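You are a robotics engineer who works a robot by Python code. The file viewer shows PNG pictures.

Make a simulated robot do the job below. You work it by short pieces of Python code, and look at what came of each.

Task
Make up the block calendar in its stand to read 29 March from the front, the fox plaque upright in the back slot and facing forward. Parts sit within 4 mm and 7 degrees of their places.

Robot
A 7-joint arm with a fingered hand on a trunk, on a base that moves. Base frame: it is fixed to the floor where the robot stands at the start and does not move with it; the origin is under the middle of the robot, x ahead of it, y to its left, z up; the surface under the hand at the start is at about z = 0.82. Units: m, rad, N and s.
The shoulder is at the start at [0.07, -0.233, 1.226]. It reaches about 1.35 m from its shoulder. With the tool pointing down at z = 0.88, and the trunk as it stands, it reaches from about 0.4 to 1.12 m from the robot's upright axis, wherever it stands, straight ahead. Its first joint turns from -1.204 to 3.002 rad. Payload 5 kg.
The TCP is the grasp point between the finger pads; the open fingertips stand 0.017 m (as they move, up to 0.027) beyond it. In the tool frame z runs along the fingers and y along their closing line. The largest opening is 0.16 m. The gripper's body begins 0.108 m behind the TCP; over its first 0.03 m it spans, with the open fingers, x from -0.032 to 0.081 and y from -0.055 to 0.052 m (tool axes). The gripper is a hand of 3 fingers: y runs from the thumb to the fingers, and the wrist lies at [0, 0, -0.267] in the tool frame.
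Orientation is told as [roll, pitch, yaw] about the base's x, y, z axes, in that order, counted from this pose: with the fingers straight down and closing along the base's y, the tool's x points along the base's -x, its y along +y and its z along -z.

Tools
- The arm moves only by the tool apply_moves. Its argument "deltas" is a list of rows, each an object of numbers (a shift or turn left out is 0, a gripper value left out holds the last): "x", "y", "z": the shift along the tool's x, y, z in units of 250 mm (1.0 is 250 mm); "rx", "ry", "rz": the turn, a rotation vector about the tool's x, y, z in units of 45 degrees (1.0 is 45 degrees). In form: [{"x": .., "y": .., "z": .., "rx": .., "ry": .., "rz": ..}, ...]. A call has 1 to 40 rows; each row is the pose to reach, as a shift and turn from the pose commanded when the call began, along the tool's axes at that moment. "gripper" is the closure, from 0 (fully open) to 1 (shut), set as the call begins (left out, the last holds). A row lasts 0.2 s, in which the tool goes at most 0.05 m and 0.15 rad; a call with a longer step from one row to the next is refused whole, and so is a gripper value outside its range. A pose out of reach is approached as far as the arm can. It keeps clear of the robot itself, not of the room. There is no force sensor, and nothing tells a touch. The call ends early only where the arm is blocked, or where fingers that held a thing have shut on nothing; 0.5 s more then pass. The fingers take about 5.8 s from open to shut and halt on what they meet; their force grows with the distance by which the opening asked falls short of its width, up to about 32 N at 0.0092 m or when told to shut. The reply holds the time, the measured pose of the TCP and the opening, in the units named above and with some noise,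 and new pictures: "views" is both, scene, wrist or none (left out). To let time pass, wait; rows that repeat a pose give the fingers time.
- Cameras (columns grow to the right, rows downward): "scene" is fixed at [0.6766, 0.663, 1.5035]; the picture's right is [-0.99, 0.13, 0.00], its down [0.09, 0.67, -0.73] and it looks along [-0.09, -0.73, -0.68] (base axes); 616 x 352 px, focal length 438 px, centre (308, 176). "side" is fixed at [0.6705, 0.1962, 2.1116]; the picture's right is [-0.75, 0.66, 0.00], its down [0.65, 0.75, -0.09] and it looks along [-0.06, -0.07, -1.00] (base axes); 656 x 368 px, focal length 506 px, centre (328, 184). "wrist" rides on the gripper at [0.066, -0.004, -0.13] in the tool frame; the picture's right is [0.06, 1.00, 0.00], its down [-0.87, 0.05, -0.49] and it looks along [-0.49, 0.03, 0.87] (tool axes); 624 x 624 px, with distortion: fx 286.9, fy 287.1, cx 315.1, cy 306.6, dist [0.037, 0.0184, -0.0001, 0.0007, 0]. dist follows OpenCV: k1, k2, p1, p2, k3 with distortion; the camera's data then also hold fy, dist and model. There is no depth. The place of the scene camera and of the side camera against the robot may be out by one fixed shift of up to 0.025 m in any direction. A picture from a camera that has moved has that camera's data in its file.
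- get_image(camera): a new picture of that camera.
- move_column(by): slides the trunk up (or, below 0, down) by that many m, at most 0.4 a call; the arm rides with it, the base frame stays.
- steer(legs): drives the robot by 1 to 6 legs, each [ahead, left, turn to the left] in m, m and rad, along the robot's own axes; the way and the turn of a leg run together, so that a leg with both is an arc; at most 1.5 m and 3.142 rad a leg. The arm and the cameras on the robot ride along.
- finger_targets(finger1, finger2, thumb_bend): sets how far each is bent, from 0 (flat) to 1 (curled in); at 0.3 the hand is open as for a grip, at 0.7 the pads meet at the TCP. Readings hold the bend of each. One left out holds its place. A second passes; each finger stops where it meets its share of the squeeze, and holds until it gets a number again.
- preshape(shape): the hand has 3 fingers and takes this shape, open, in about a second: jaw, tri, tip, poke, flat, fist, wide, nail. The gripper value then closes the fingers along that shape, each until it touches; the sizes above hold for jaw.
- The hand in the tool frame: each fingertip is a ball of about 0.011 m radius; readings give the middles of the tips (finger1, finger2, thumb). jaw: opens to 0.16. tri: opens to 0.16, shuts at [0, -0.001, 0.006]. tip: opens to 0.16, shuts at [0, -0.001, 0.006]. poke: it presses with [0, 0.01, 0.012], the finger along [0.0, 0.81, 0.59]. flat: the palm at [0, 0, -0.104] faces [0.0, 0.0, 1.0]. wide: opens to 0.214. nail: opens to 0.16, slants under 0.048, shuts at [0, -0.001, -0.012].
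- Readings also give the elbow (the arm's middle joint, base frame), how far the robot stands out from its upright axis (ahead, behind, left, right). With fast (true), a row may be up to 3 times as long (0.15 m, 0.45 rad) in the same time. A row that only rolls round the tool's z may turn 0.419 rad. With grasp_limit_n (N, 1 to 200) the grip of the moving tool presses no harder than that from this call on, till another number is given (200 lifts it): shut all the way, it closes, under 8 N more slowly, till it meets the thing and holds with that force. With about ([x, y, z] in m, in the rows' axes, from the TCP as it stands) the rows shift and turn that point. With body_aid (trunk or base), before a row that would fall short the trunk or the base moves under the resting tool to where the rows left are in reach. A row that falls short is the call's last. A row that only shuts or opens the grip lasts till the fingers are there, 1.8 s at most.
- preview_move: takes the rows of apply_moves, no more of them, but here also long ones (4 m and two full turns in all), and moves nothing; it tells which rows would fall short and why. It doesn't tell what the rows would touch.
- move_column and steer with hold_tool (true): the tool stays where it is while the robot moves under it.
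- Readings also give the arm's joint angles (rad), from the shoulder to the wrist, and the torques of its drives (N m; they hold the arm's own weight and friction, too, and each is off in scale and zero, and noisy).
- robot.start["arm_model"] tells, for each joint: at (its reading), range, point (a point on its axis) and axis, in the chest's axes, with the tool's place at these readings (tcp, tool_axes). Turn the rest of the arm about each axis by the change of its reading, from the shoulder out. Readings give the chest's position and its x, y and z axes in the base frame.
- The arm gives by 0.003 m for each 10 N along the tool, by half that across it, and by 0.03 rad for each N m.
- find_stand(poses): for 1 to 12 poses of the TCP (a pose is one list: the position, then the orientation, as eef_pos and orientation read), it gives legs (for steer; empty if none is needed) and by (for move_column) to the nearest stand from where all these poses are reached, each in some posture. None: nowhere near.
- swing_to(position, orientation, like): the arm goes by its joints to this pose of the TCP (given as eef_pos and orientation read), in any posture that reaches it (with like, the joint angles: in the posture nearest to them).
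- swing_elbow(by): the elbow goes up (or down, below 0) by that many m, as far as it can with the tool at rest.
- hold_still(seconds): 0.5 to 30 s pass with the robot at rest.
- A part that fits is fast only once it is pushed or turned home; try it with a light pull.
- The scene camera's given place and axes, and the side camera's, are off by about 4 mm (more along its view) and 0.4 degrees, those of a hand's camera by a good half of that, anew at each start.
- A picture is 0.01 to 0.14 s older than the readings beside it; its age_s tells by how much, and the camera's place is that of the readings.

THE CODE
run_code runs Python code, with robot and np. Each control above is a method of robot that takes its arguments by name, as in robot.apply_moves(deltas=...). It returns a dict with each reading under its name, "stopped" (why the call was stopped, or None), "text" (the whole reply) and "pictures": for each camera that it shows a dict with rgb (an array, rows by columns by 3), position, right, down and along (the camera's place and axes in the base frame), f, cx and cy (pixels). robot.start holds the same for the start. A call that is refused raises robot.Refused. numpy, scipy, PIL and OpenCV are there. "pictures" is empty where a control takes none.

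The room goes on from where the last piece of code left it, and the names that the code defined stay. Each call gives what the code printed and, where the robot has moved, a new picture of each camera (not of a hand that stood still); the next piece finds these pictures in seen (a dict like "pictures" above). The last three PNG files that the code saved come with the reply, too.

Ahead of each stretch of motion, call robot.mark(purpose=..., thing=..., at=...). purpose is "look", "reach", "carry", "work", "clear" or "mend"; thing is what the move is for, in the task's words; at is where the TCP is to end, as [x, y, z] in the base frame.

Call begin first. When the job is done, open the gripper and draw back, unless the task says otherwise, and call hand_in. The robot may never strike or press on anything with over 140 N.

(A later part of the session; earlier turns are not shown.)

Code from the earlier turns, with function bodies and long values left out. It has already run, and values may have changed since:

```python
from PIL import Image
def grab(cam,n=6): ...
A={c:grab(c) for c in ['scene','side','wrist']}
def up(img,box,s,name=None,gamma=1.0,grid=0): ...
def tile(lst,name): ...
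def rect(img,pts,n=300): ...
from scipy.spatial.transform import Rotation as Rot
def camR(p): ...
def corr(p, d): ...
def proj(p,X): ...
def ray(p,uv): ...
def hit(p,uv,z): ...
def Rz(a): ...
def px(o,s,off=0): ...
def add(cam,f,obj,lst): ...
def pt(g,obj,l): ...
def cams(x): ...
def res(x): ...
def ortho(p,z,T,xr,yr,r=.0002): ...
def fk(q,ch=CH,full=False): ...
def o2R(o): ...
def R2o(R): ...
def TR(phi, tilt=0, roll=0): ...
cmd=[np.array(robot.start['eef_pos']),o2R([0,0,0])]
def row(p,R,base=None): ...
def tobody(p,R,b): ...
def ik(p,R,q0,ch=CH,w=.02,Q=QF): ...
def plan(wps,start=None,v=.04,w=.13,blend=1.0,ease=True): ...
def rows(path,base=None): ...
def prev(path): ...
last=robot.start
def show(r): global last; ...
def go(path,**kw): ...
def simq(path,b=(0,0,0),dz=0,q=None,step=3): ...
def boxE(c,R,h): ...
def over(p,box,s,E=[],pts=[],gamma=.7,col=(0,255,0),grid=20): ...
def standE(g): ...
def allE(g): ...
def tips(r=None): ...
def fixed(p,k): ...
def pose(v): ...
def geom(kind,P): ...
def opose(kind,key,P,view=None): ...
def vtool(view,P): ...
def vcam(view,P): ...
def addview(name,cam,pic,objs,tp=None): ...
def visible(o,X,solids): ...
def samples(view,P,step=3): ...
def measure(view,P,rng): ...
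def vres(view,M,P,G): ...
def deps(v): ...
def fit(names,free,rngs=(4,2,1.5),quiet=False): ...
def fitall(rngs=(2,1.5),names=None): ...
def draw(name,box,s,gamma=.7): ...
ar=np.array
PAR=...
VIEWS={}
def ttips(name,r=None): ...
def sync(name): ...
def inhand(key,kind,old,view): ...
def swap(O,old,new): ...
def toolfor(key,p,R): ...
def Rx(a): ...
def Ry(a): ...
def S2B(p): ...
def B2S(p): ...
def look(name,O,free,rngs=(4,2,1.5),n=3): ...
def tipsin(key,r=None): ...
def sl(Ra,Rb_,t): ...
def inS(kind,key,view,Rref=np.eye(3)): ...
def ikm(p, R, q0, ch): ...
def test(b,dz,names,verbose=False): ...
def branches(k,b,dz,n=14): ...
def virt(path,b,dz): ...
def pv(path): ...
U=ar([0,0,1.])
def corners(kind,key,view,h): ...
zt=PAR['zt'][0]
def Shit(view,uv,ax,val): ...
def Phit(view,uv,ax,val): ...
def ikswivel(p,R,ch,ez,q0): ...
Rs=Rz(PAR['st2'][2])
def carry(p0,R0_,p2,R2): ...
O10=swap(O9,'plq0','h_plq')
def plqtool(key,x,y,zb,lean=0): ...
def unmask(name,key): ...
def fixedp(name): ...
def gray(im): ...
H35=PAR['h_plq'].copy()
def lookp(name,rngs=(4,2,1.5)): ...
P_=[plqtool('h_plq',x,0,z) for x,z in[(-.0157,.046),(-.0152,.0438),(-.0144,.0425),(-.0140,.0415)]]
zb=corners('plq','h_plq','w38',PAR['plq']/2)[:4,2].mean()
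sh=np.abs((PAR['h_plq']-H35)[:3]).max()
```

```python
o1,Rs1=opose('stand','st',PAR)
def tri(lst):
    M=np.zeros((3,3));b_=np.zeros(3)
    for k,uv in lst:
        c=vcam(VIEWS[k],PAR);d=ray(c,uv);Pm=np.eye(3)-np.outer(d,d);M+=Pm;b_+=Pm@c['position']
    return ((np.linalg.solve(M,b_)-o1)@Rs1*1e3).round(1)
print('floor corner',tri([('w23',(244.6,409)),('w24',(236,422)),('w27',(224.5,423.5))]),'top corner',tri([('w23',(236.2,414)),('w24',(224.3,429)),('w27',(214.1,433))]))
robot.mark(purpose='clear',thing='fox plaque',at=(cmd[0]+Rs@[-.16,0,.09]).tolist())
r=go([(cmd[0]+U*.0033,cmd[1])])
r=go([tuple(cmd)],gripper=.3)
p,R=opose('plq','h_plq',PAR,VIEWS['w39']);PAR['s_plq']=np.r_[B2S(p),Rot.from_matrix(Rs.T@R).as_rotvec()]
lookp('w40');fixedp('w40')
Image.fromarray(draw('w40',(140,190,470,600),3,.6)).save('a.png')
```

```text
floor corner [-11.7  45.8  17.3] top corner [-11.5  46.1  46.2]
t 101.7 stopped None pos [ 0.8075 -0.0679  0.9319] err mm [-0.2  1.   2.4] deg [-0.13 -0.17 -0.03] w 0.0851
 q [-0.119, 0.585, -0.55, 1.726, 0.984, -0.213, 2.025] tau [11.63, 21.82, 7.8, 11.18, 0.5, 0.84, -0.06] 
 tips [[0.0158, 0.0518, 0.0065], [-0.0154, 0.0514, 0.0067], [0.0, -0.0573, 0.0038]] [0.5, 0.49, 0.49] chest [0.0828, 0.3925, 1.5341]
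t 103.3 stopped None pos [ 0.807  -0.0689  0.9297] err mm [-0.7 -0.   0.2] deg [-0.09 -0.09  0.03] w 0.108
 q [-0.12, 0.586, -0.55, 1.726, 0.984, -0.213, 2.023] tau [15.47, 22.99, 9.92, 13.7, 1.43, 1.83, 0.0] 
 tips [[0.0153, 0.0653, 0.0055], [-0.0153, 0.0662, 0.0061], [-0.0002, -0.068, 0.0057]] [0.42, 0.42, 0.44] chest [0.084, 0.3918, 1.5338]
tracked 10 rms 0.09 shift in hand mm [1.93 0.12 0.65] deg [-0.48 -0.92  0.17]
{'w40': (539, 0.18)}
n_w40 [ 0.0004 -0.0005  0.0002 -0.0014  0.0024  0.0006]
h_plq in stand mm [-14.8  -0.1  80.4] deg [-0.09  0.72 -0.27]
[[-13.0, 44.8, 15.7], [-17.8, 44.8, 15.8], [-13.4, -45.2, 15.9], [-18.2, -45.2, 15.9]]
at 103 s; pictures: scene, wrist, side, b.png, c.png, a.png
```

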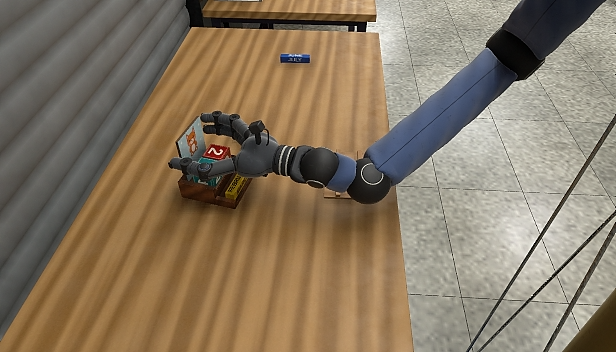

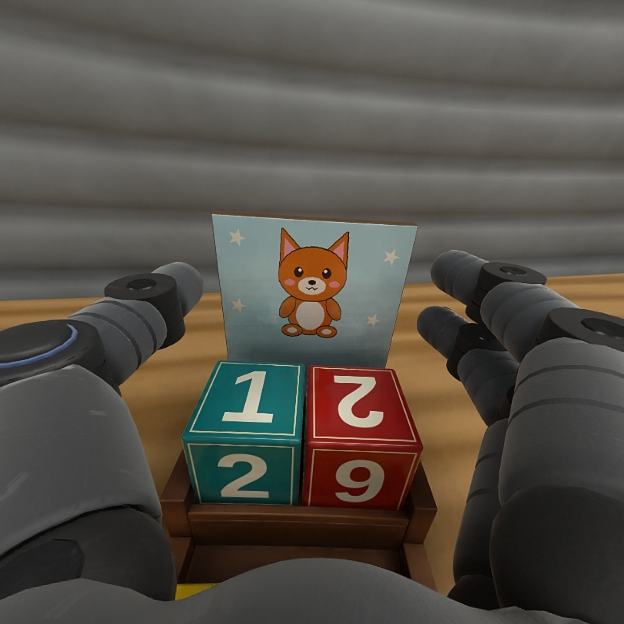

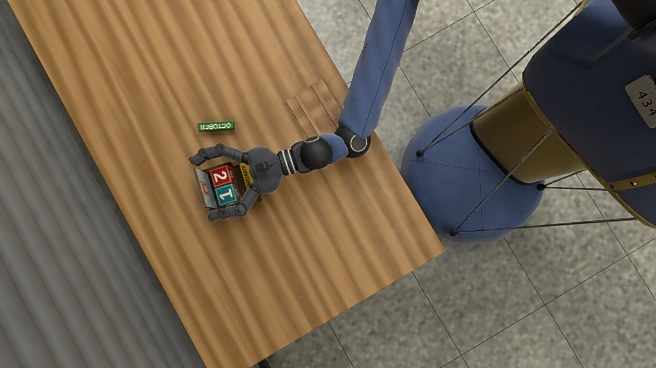

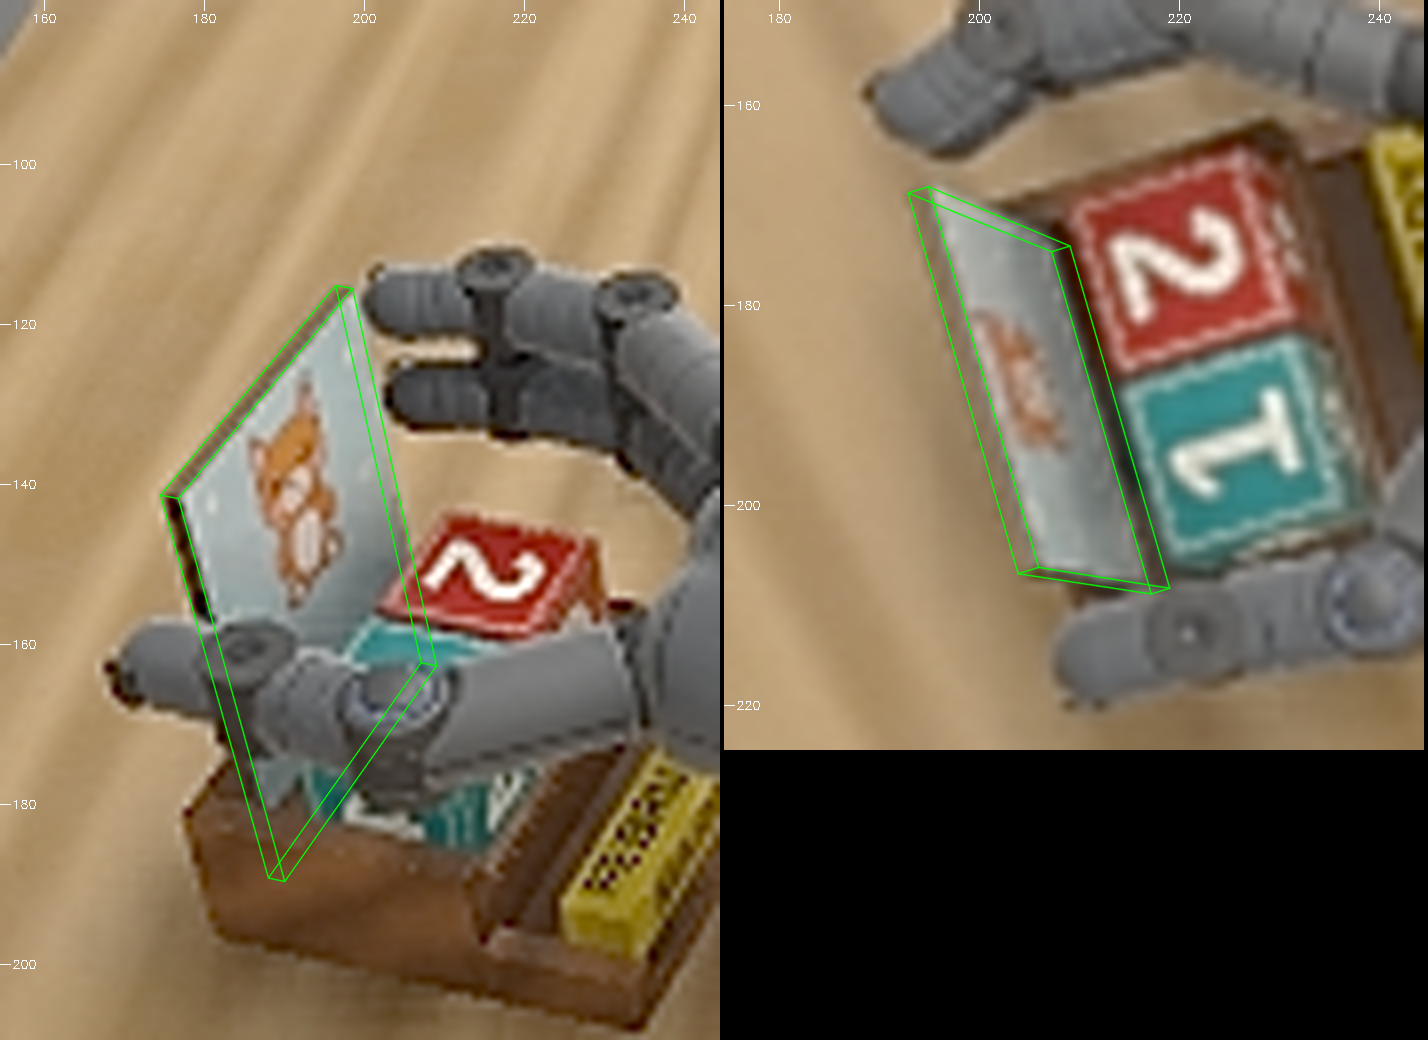

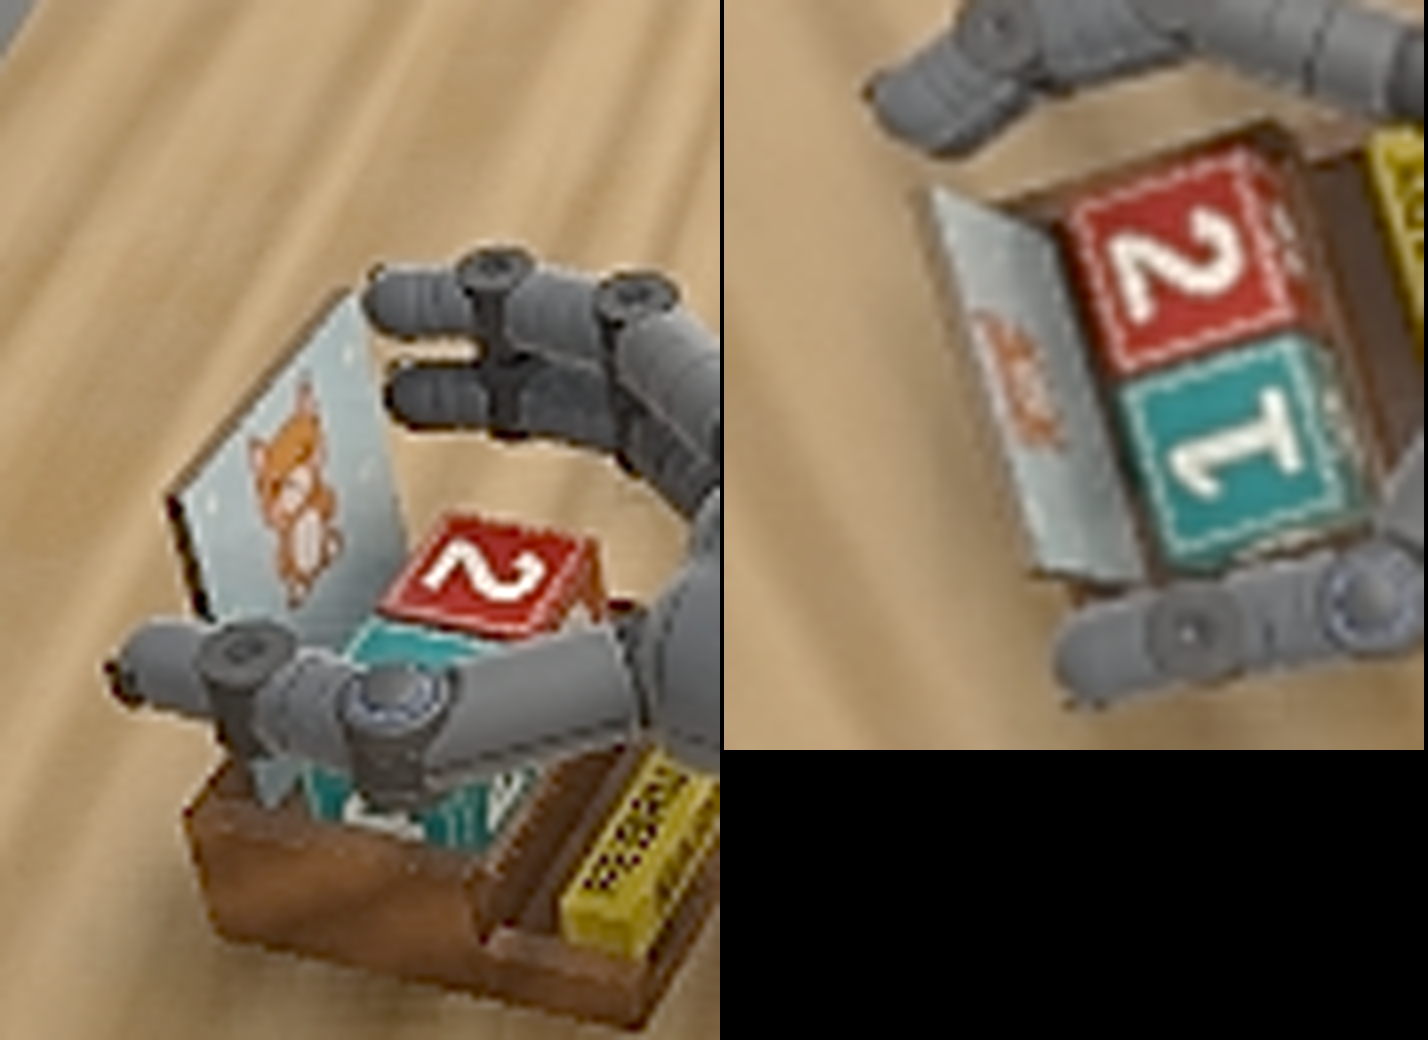

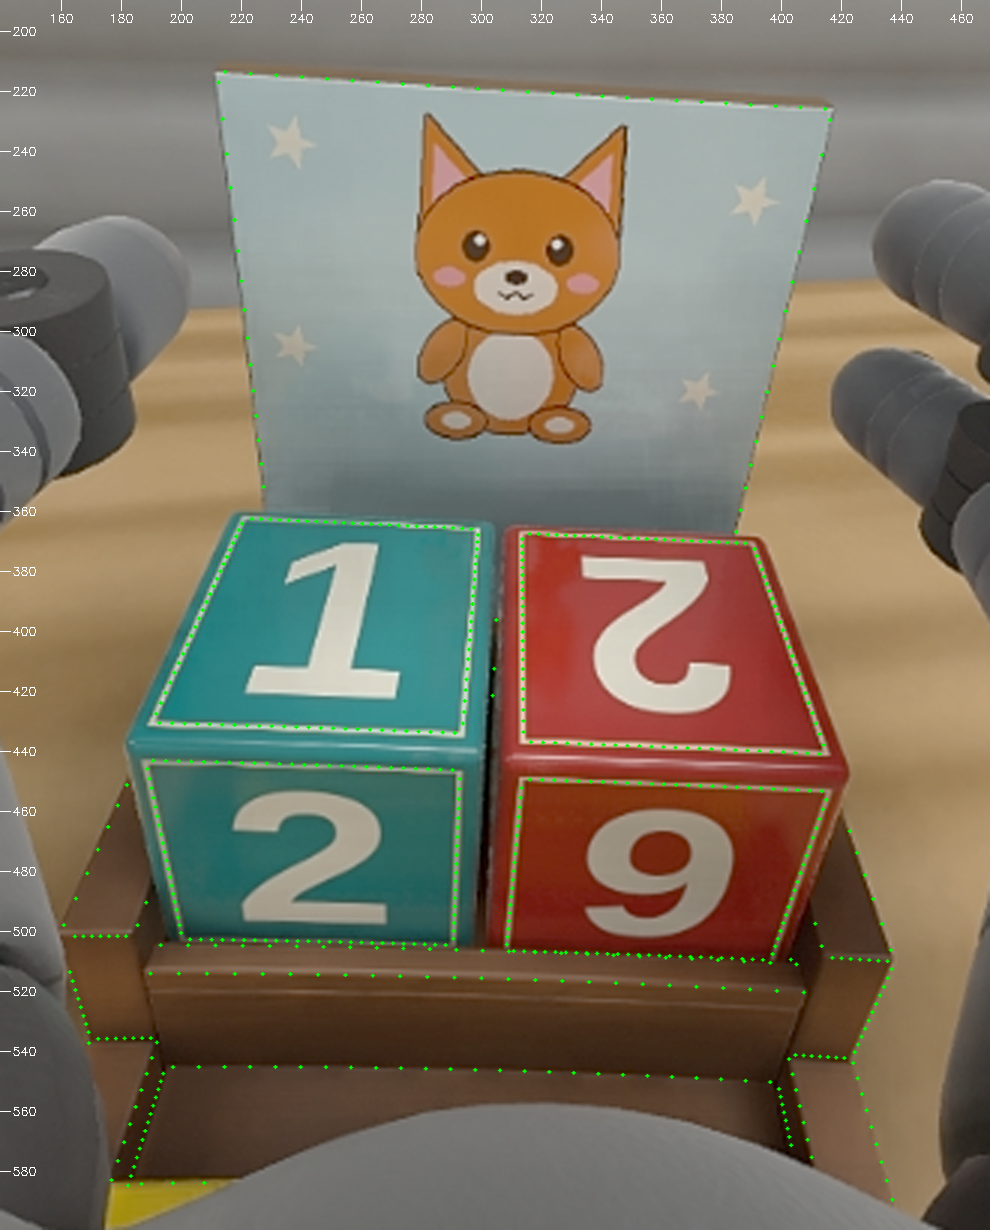

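```python
p,R=opose('plq','h_plq',PAR,VIEWS['w40']);PAR['s_plq']=np.r_[B2S(p),Rot.from_matrix(Rs.T@R).as_rotvec()]
pe=cmd[0]+Rs@[-.16,0,.06]
robot.mark(purpose='clear',thing='fox plaque',at=pe.tolist())
path=plan([(cmd[0]+Rs@[-.03,0,.012],cmd[1],.015),(pe,cmd[1],.03)]);a=pv(path);assert 'every' in a,a
r=go(path,gripper=0)
OF=swap(O10,'h_plq','s_plq')
addview('w41','wrist',grab('wrist',5),OF);unmask('w41','s_plq');fit(['w41'],['n_w41'],(4,2,1.5))
for n_,c_ in[('scF','scene'),('sdF','side')]: addview(n_,c_,grab(c_,6),OF);unmask(n_,'s_plq')
VIEWS['w40']['objs']=OF
fit(['w40','w41','scF','sdF'],['n_w40','n_w41','st2','s_red','s_teal','s_bar','s_plq'],(2,1.5))
inS('cube','s_teal','w41',np.c_[[0,-1,0],[0,0,1],[-1,0,0]]);inS('cube','s_red','w41',np.c_[[-1,0,0],[0,0,1],[0,1,0]]);inS('bar','s_bar','w41',Rz(-np.pi/2));inS('plq','s_plq','w41',np.c_[[0,-1,0],[0,0,1],[-1,0,0]])
up(VIEWS['w41']['pic']['rgb'],(220,230,400,440),5,'a.png',.7)
tile([up(A['scene']['rgb'],(120,30,400,352),2.5),up(VIEWS['scF']['pic']['rgb'],(120,30,400,352),2.5)],'b.png')
```

```text
t 105.3 stopped None pos [ 0.6606 -0.0054  0.9903] err mm [-0.6 -0.7  0.8] deg [ 0.15 -0.07 -0.31] w 0.1583
 q [-0.342, 0.597, -0.6, 2.054, 1.169, -0.173, 1.808] tau [4.0, 20.23, 7.46, 14.83, 0.8, 1.85, -0.06] 
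 tips [[0.0159, 0.0902, 0.0068], [-0.0151, 0.0905, 0.0077], [0.0004, -0.0924, 0.0047]] [0.3, 0.3, 0.31] chest [0.0808, 0.3926, 1.5327]
{'w41': (411, 0.21)}
n_w41 [ 0.0007  0.0011  0.0004 -0.0017  0.0011  0.0018]
{'w40': (533, 0.08), 'w41': (414, 0.14), 'scF': (160, 0.12), 'sdF': (98, 0.11)}
n_w40 [ 0.0002 -0.0008  0.      0.0005 -0.0004 -0.0001]
n_w41 [ 0.0007  0.0008  0.0001 -0.0001  0.0003  0.0009]
st2 [ 0.8271 -0.0753 -0.4153] +- [0.0001 0.0001 0.0013]
s_red [-0.0542 -0.0231  0.0542  0.0132 -2.2145 -2.2196] +- [0.0002 0.0001 0.0002 0.0049 0.0061 0.0032]
s_teal [-0.0536  0.0234  0.0541  1.2095 -1.213  -1.2122] +- [0.0002 0.0001 0.0002 0.0051 0.0042 0.0024]
s_bar [-0.1087 -0.0012  0.0204  0.0251 -0.0291 -1.5728] +- [0.0005 0.0002 0.0006 0.0177 0.0155 0.0115]
s_plq [-0.0148 -0.0004  0.0804  1.205  -1.2067 -1.2124] +- [0.0003 0.0001 0.0001 0.0052 0.0064 0.0048]
s_teal in stand mm [-53.6  23.4  54.1] deg [ 0.07 -0.1  -0.23]
s_red in stand mm [-54.2 -23.1  54.2] deg [ 0.13 -0.09  0.59]
s_bar in stand mm [-108.7   -1.2   20.4] deg [-0.15 -1.98 -0.13]
s_plq in stand mm [-14.8  -0.4  80.4] deg [-0.    0.27 -0.08]
at 105 s; pictures: scene, wrist, side, a.png, b.png
```

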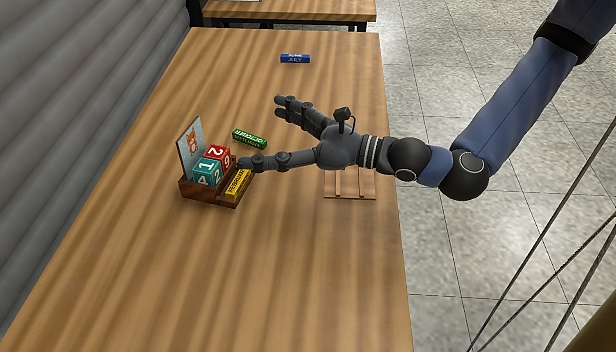

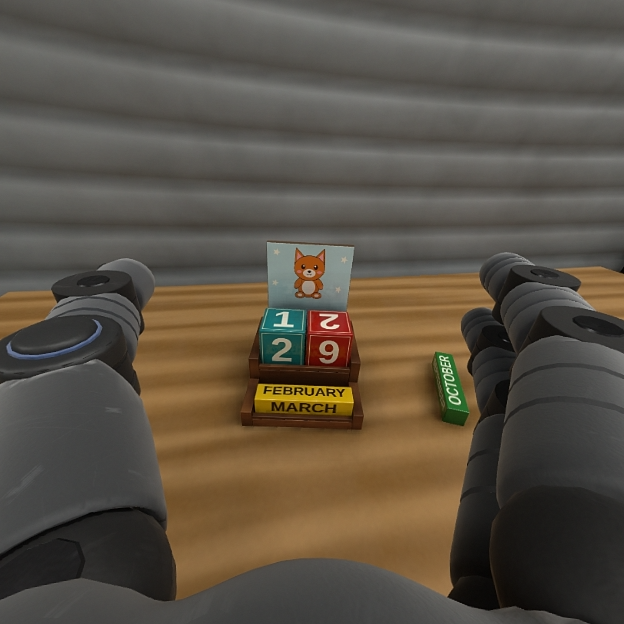

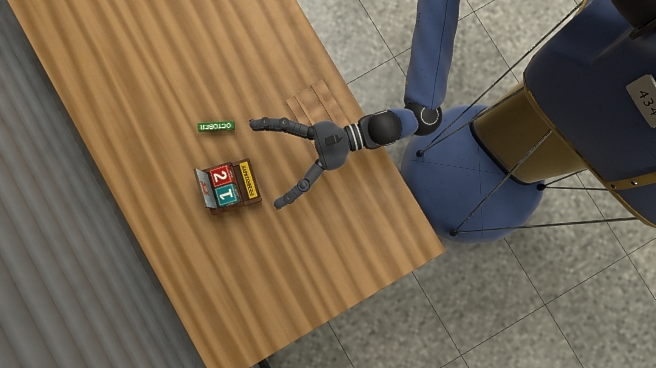

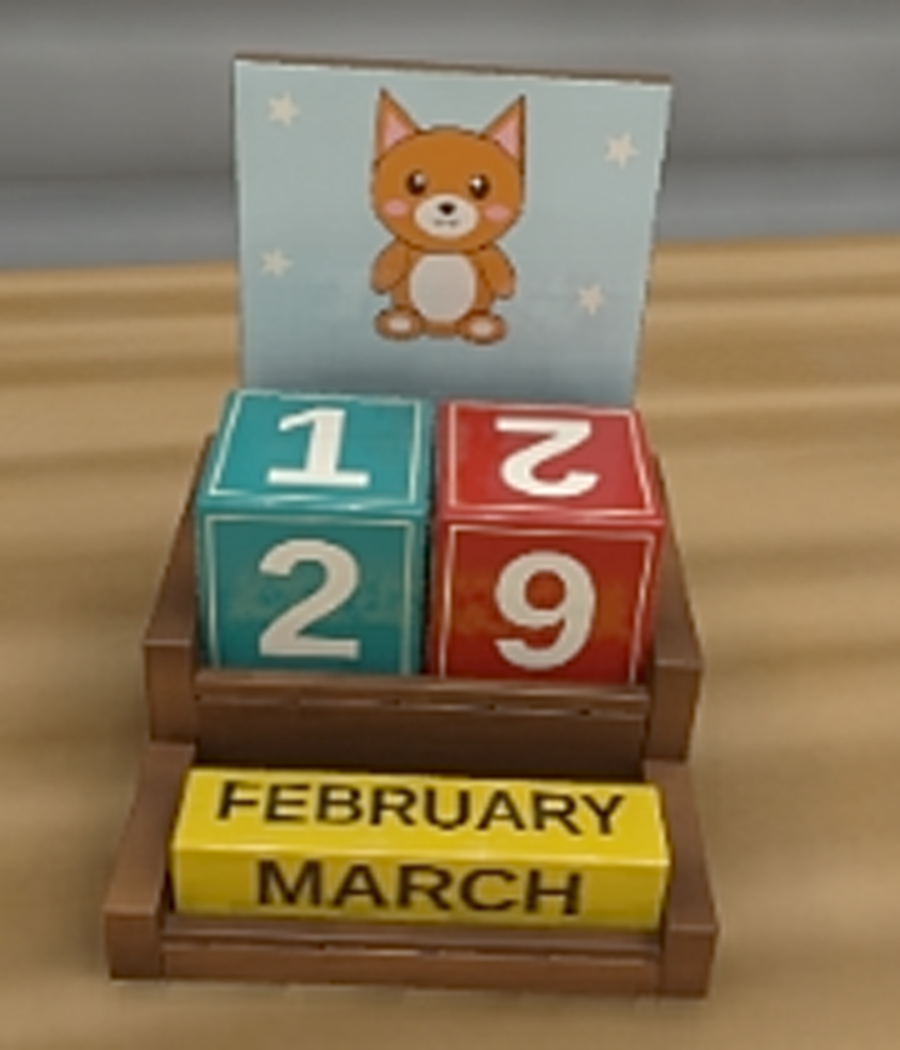

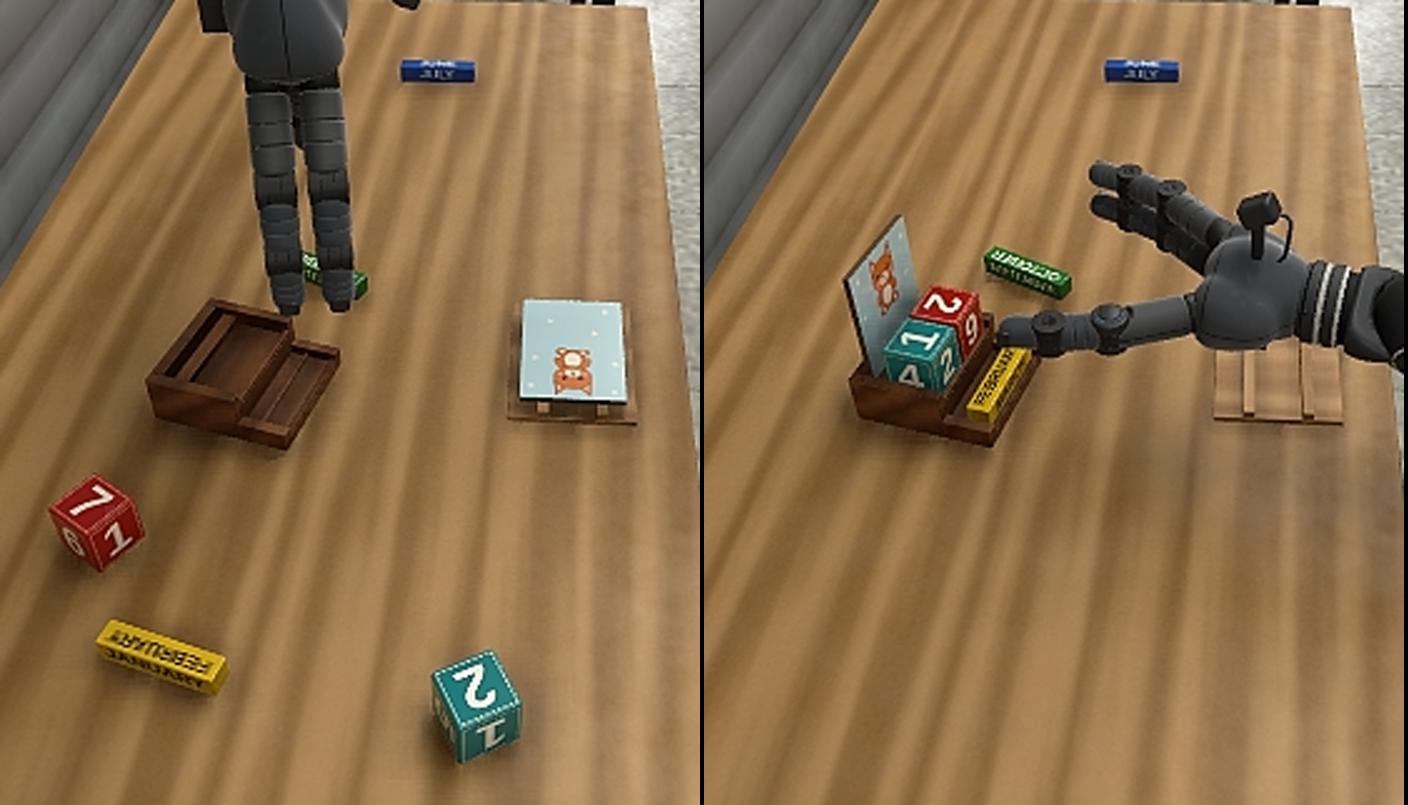

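Request:
hand_in()

```text
Handed in.
```

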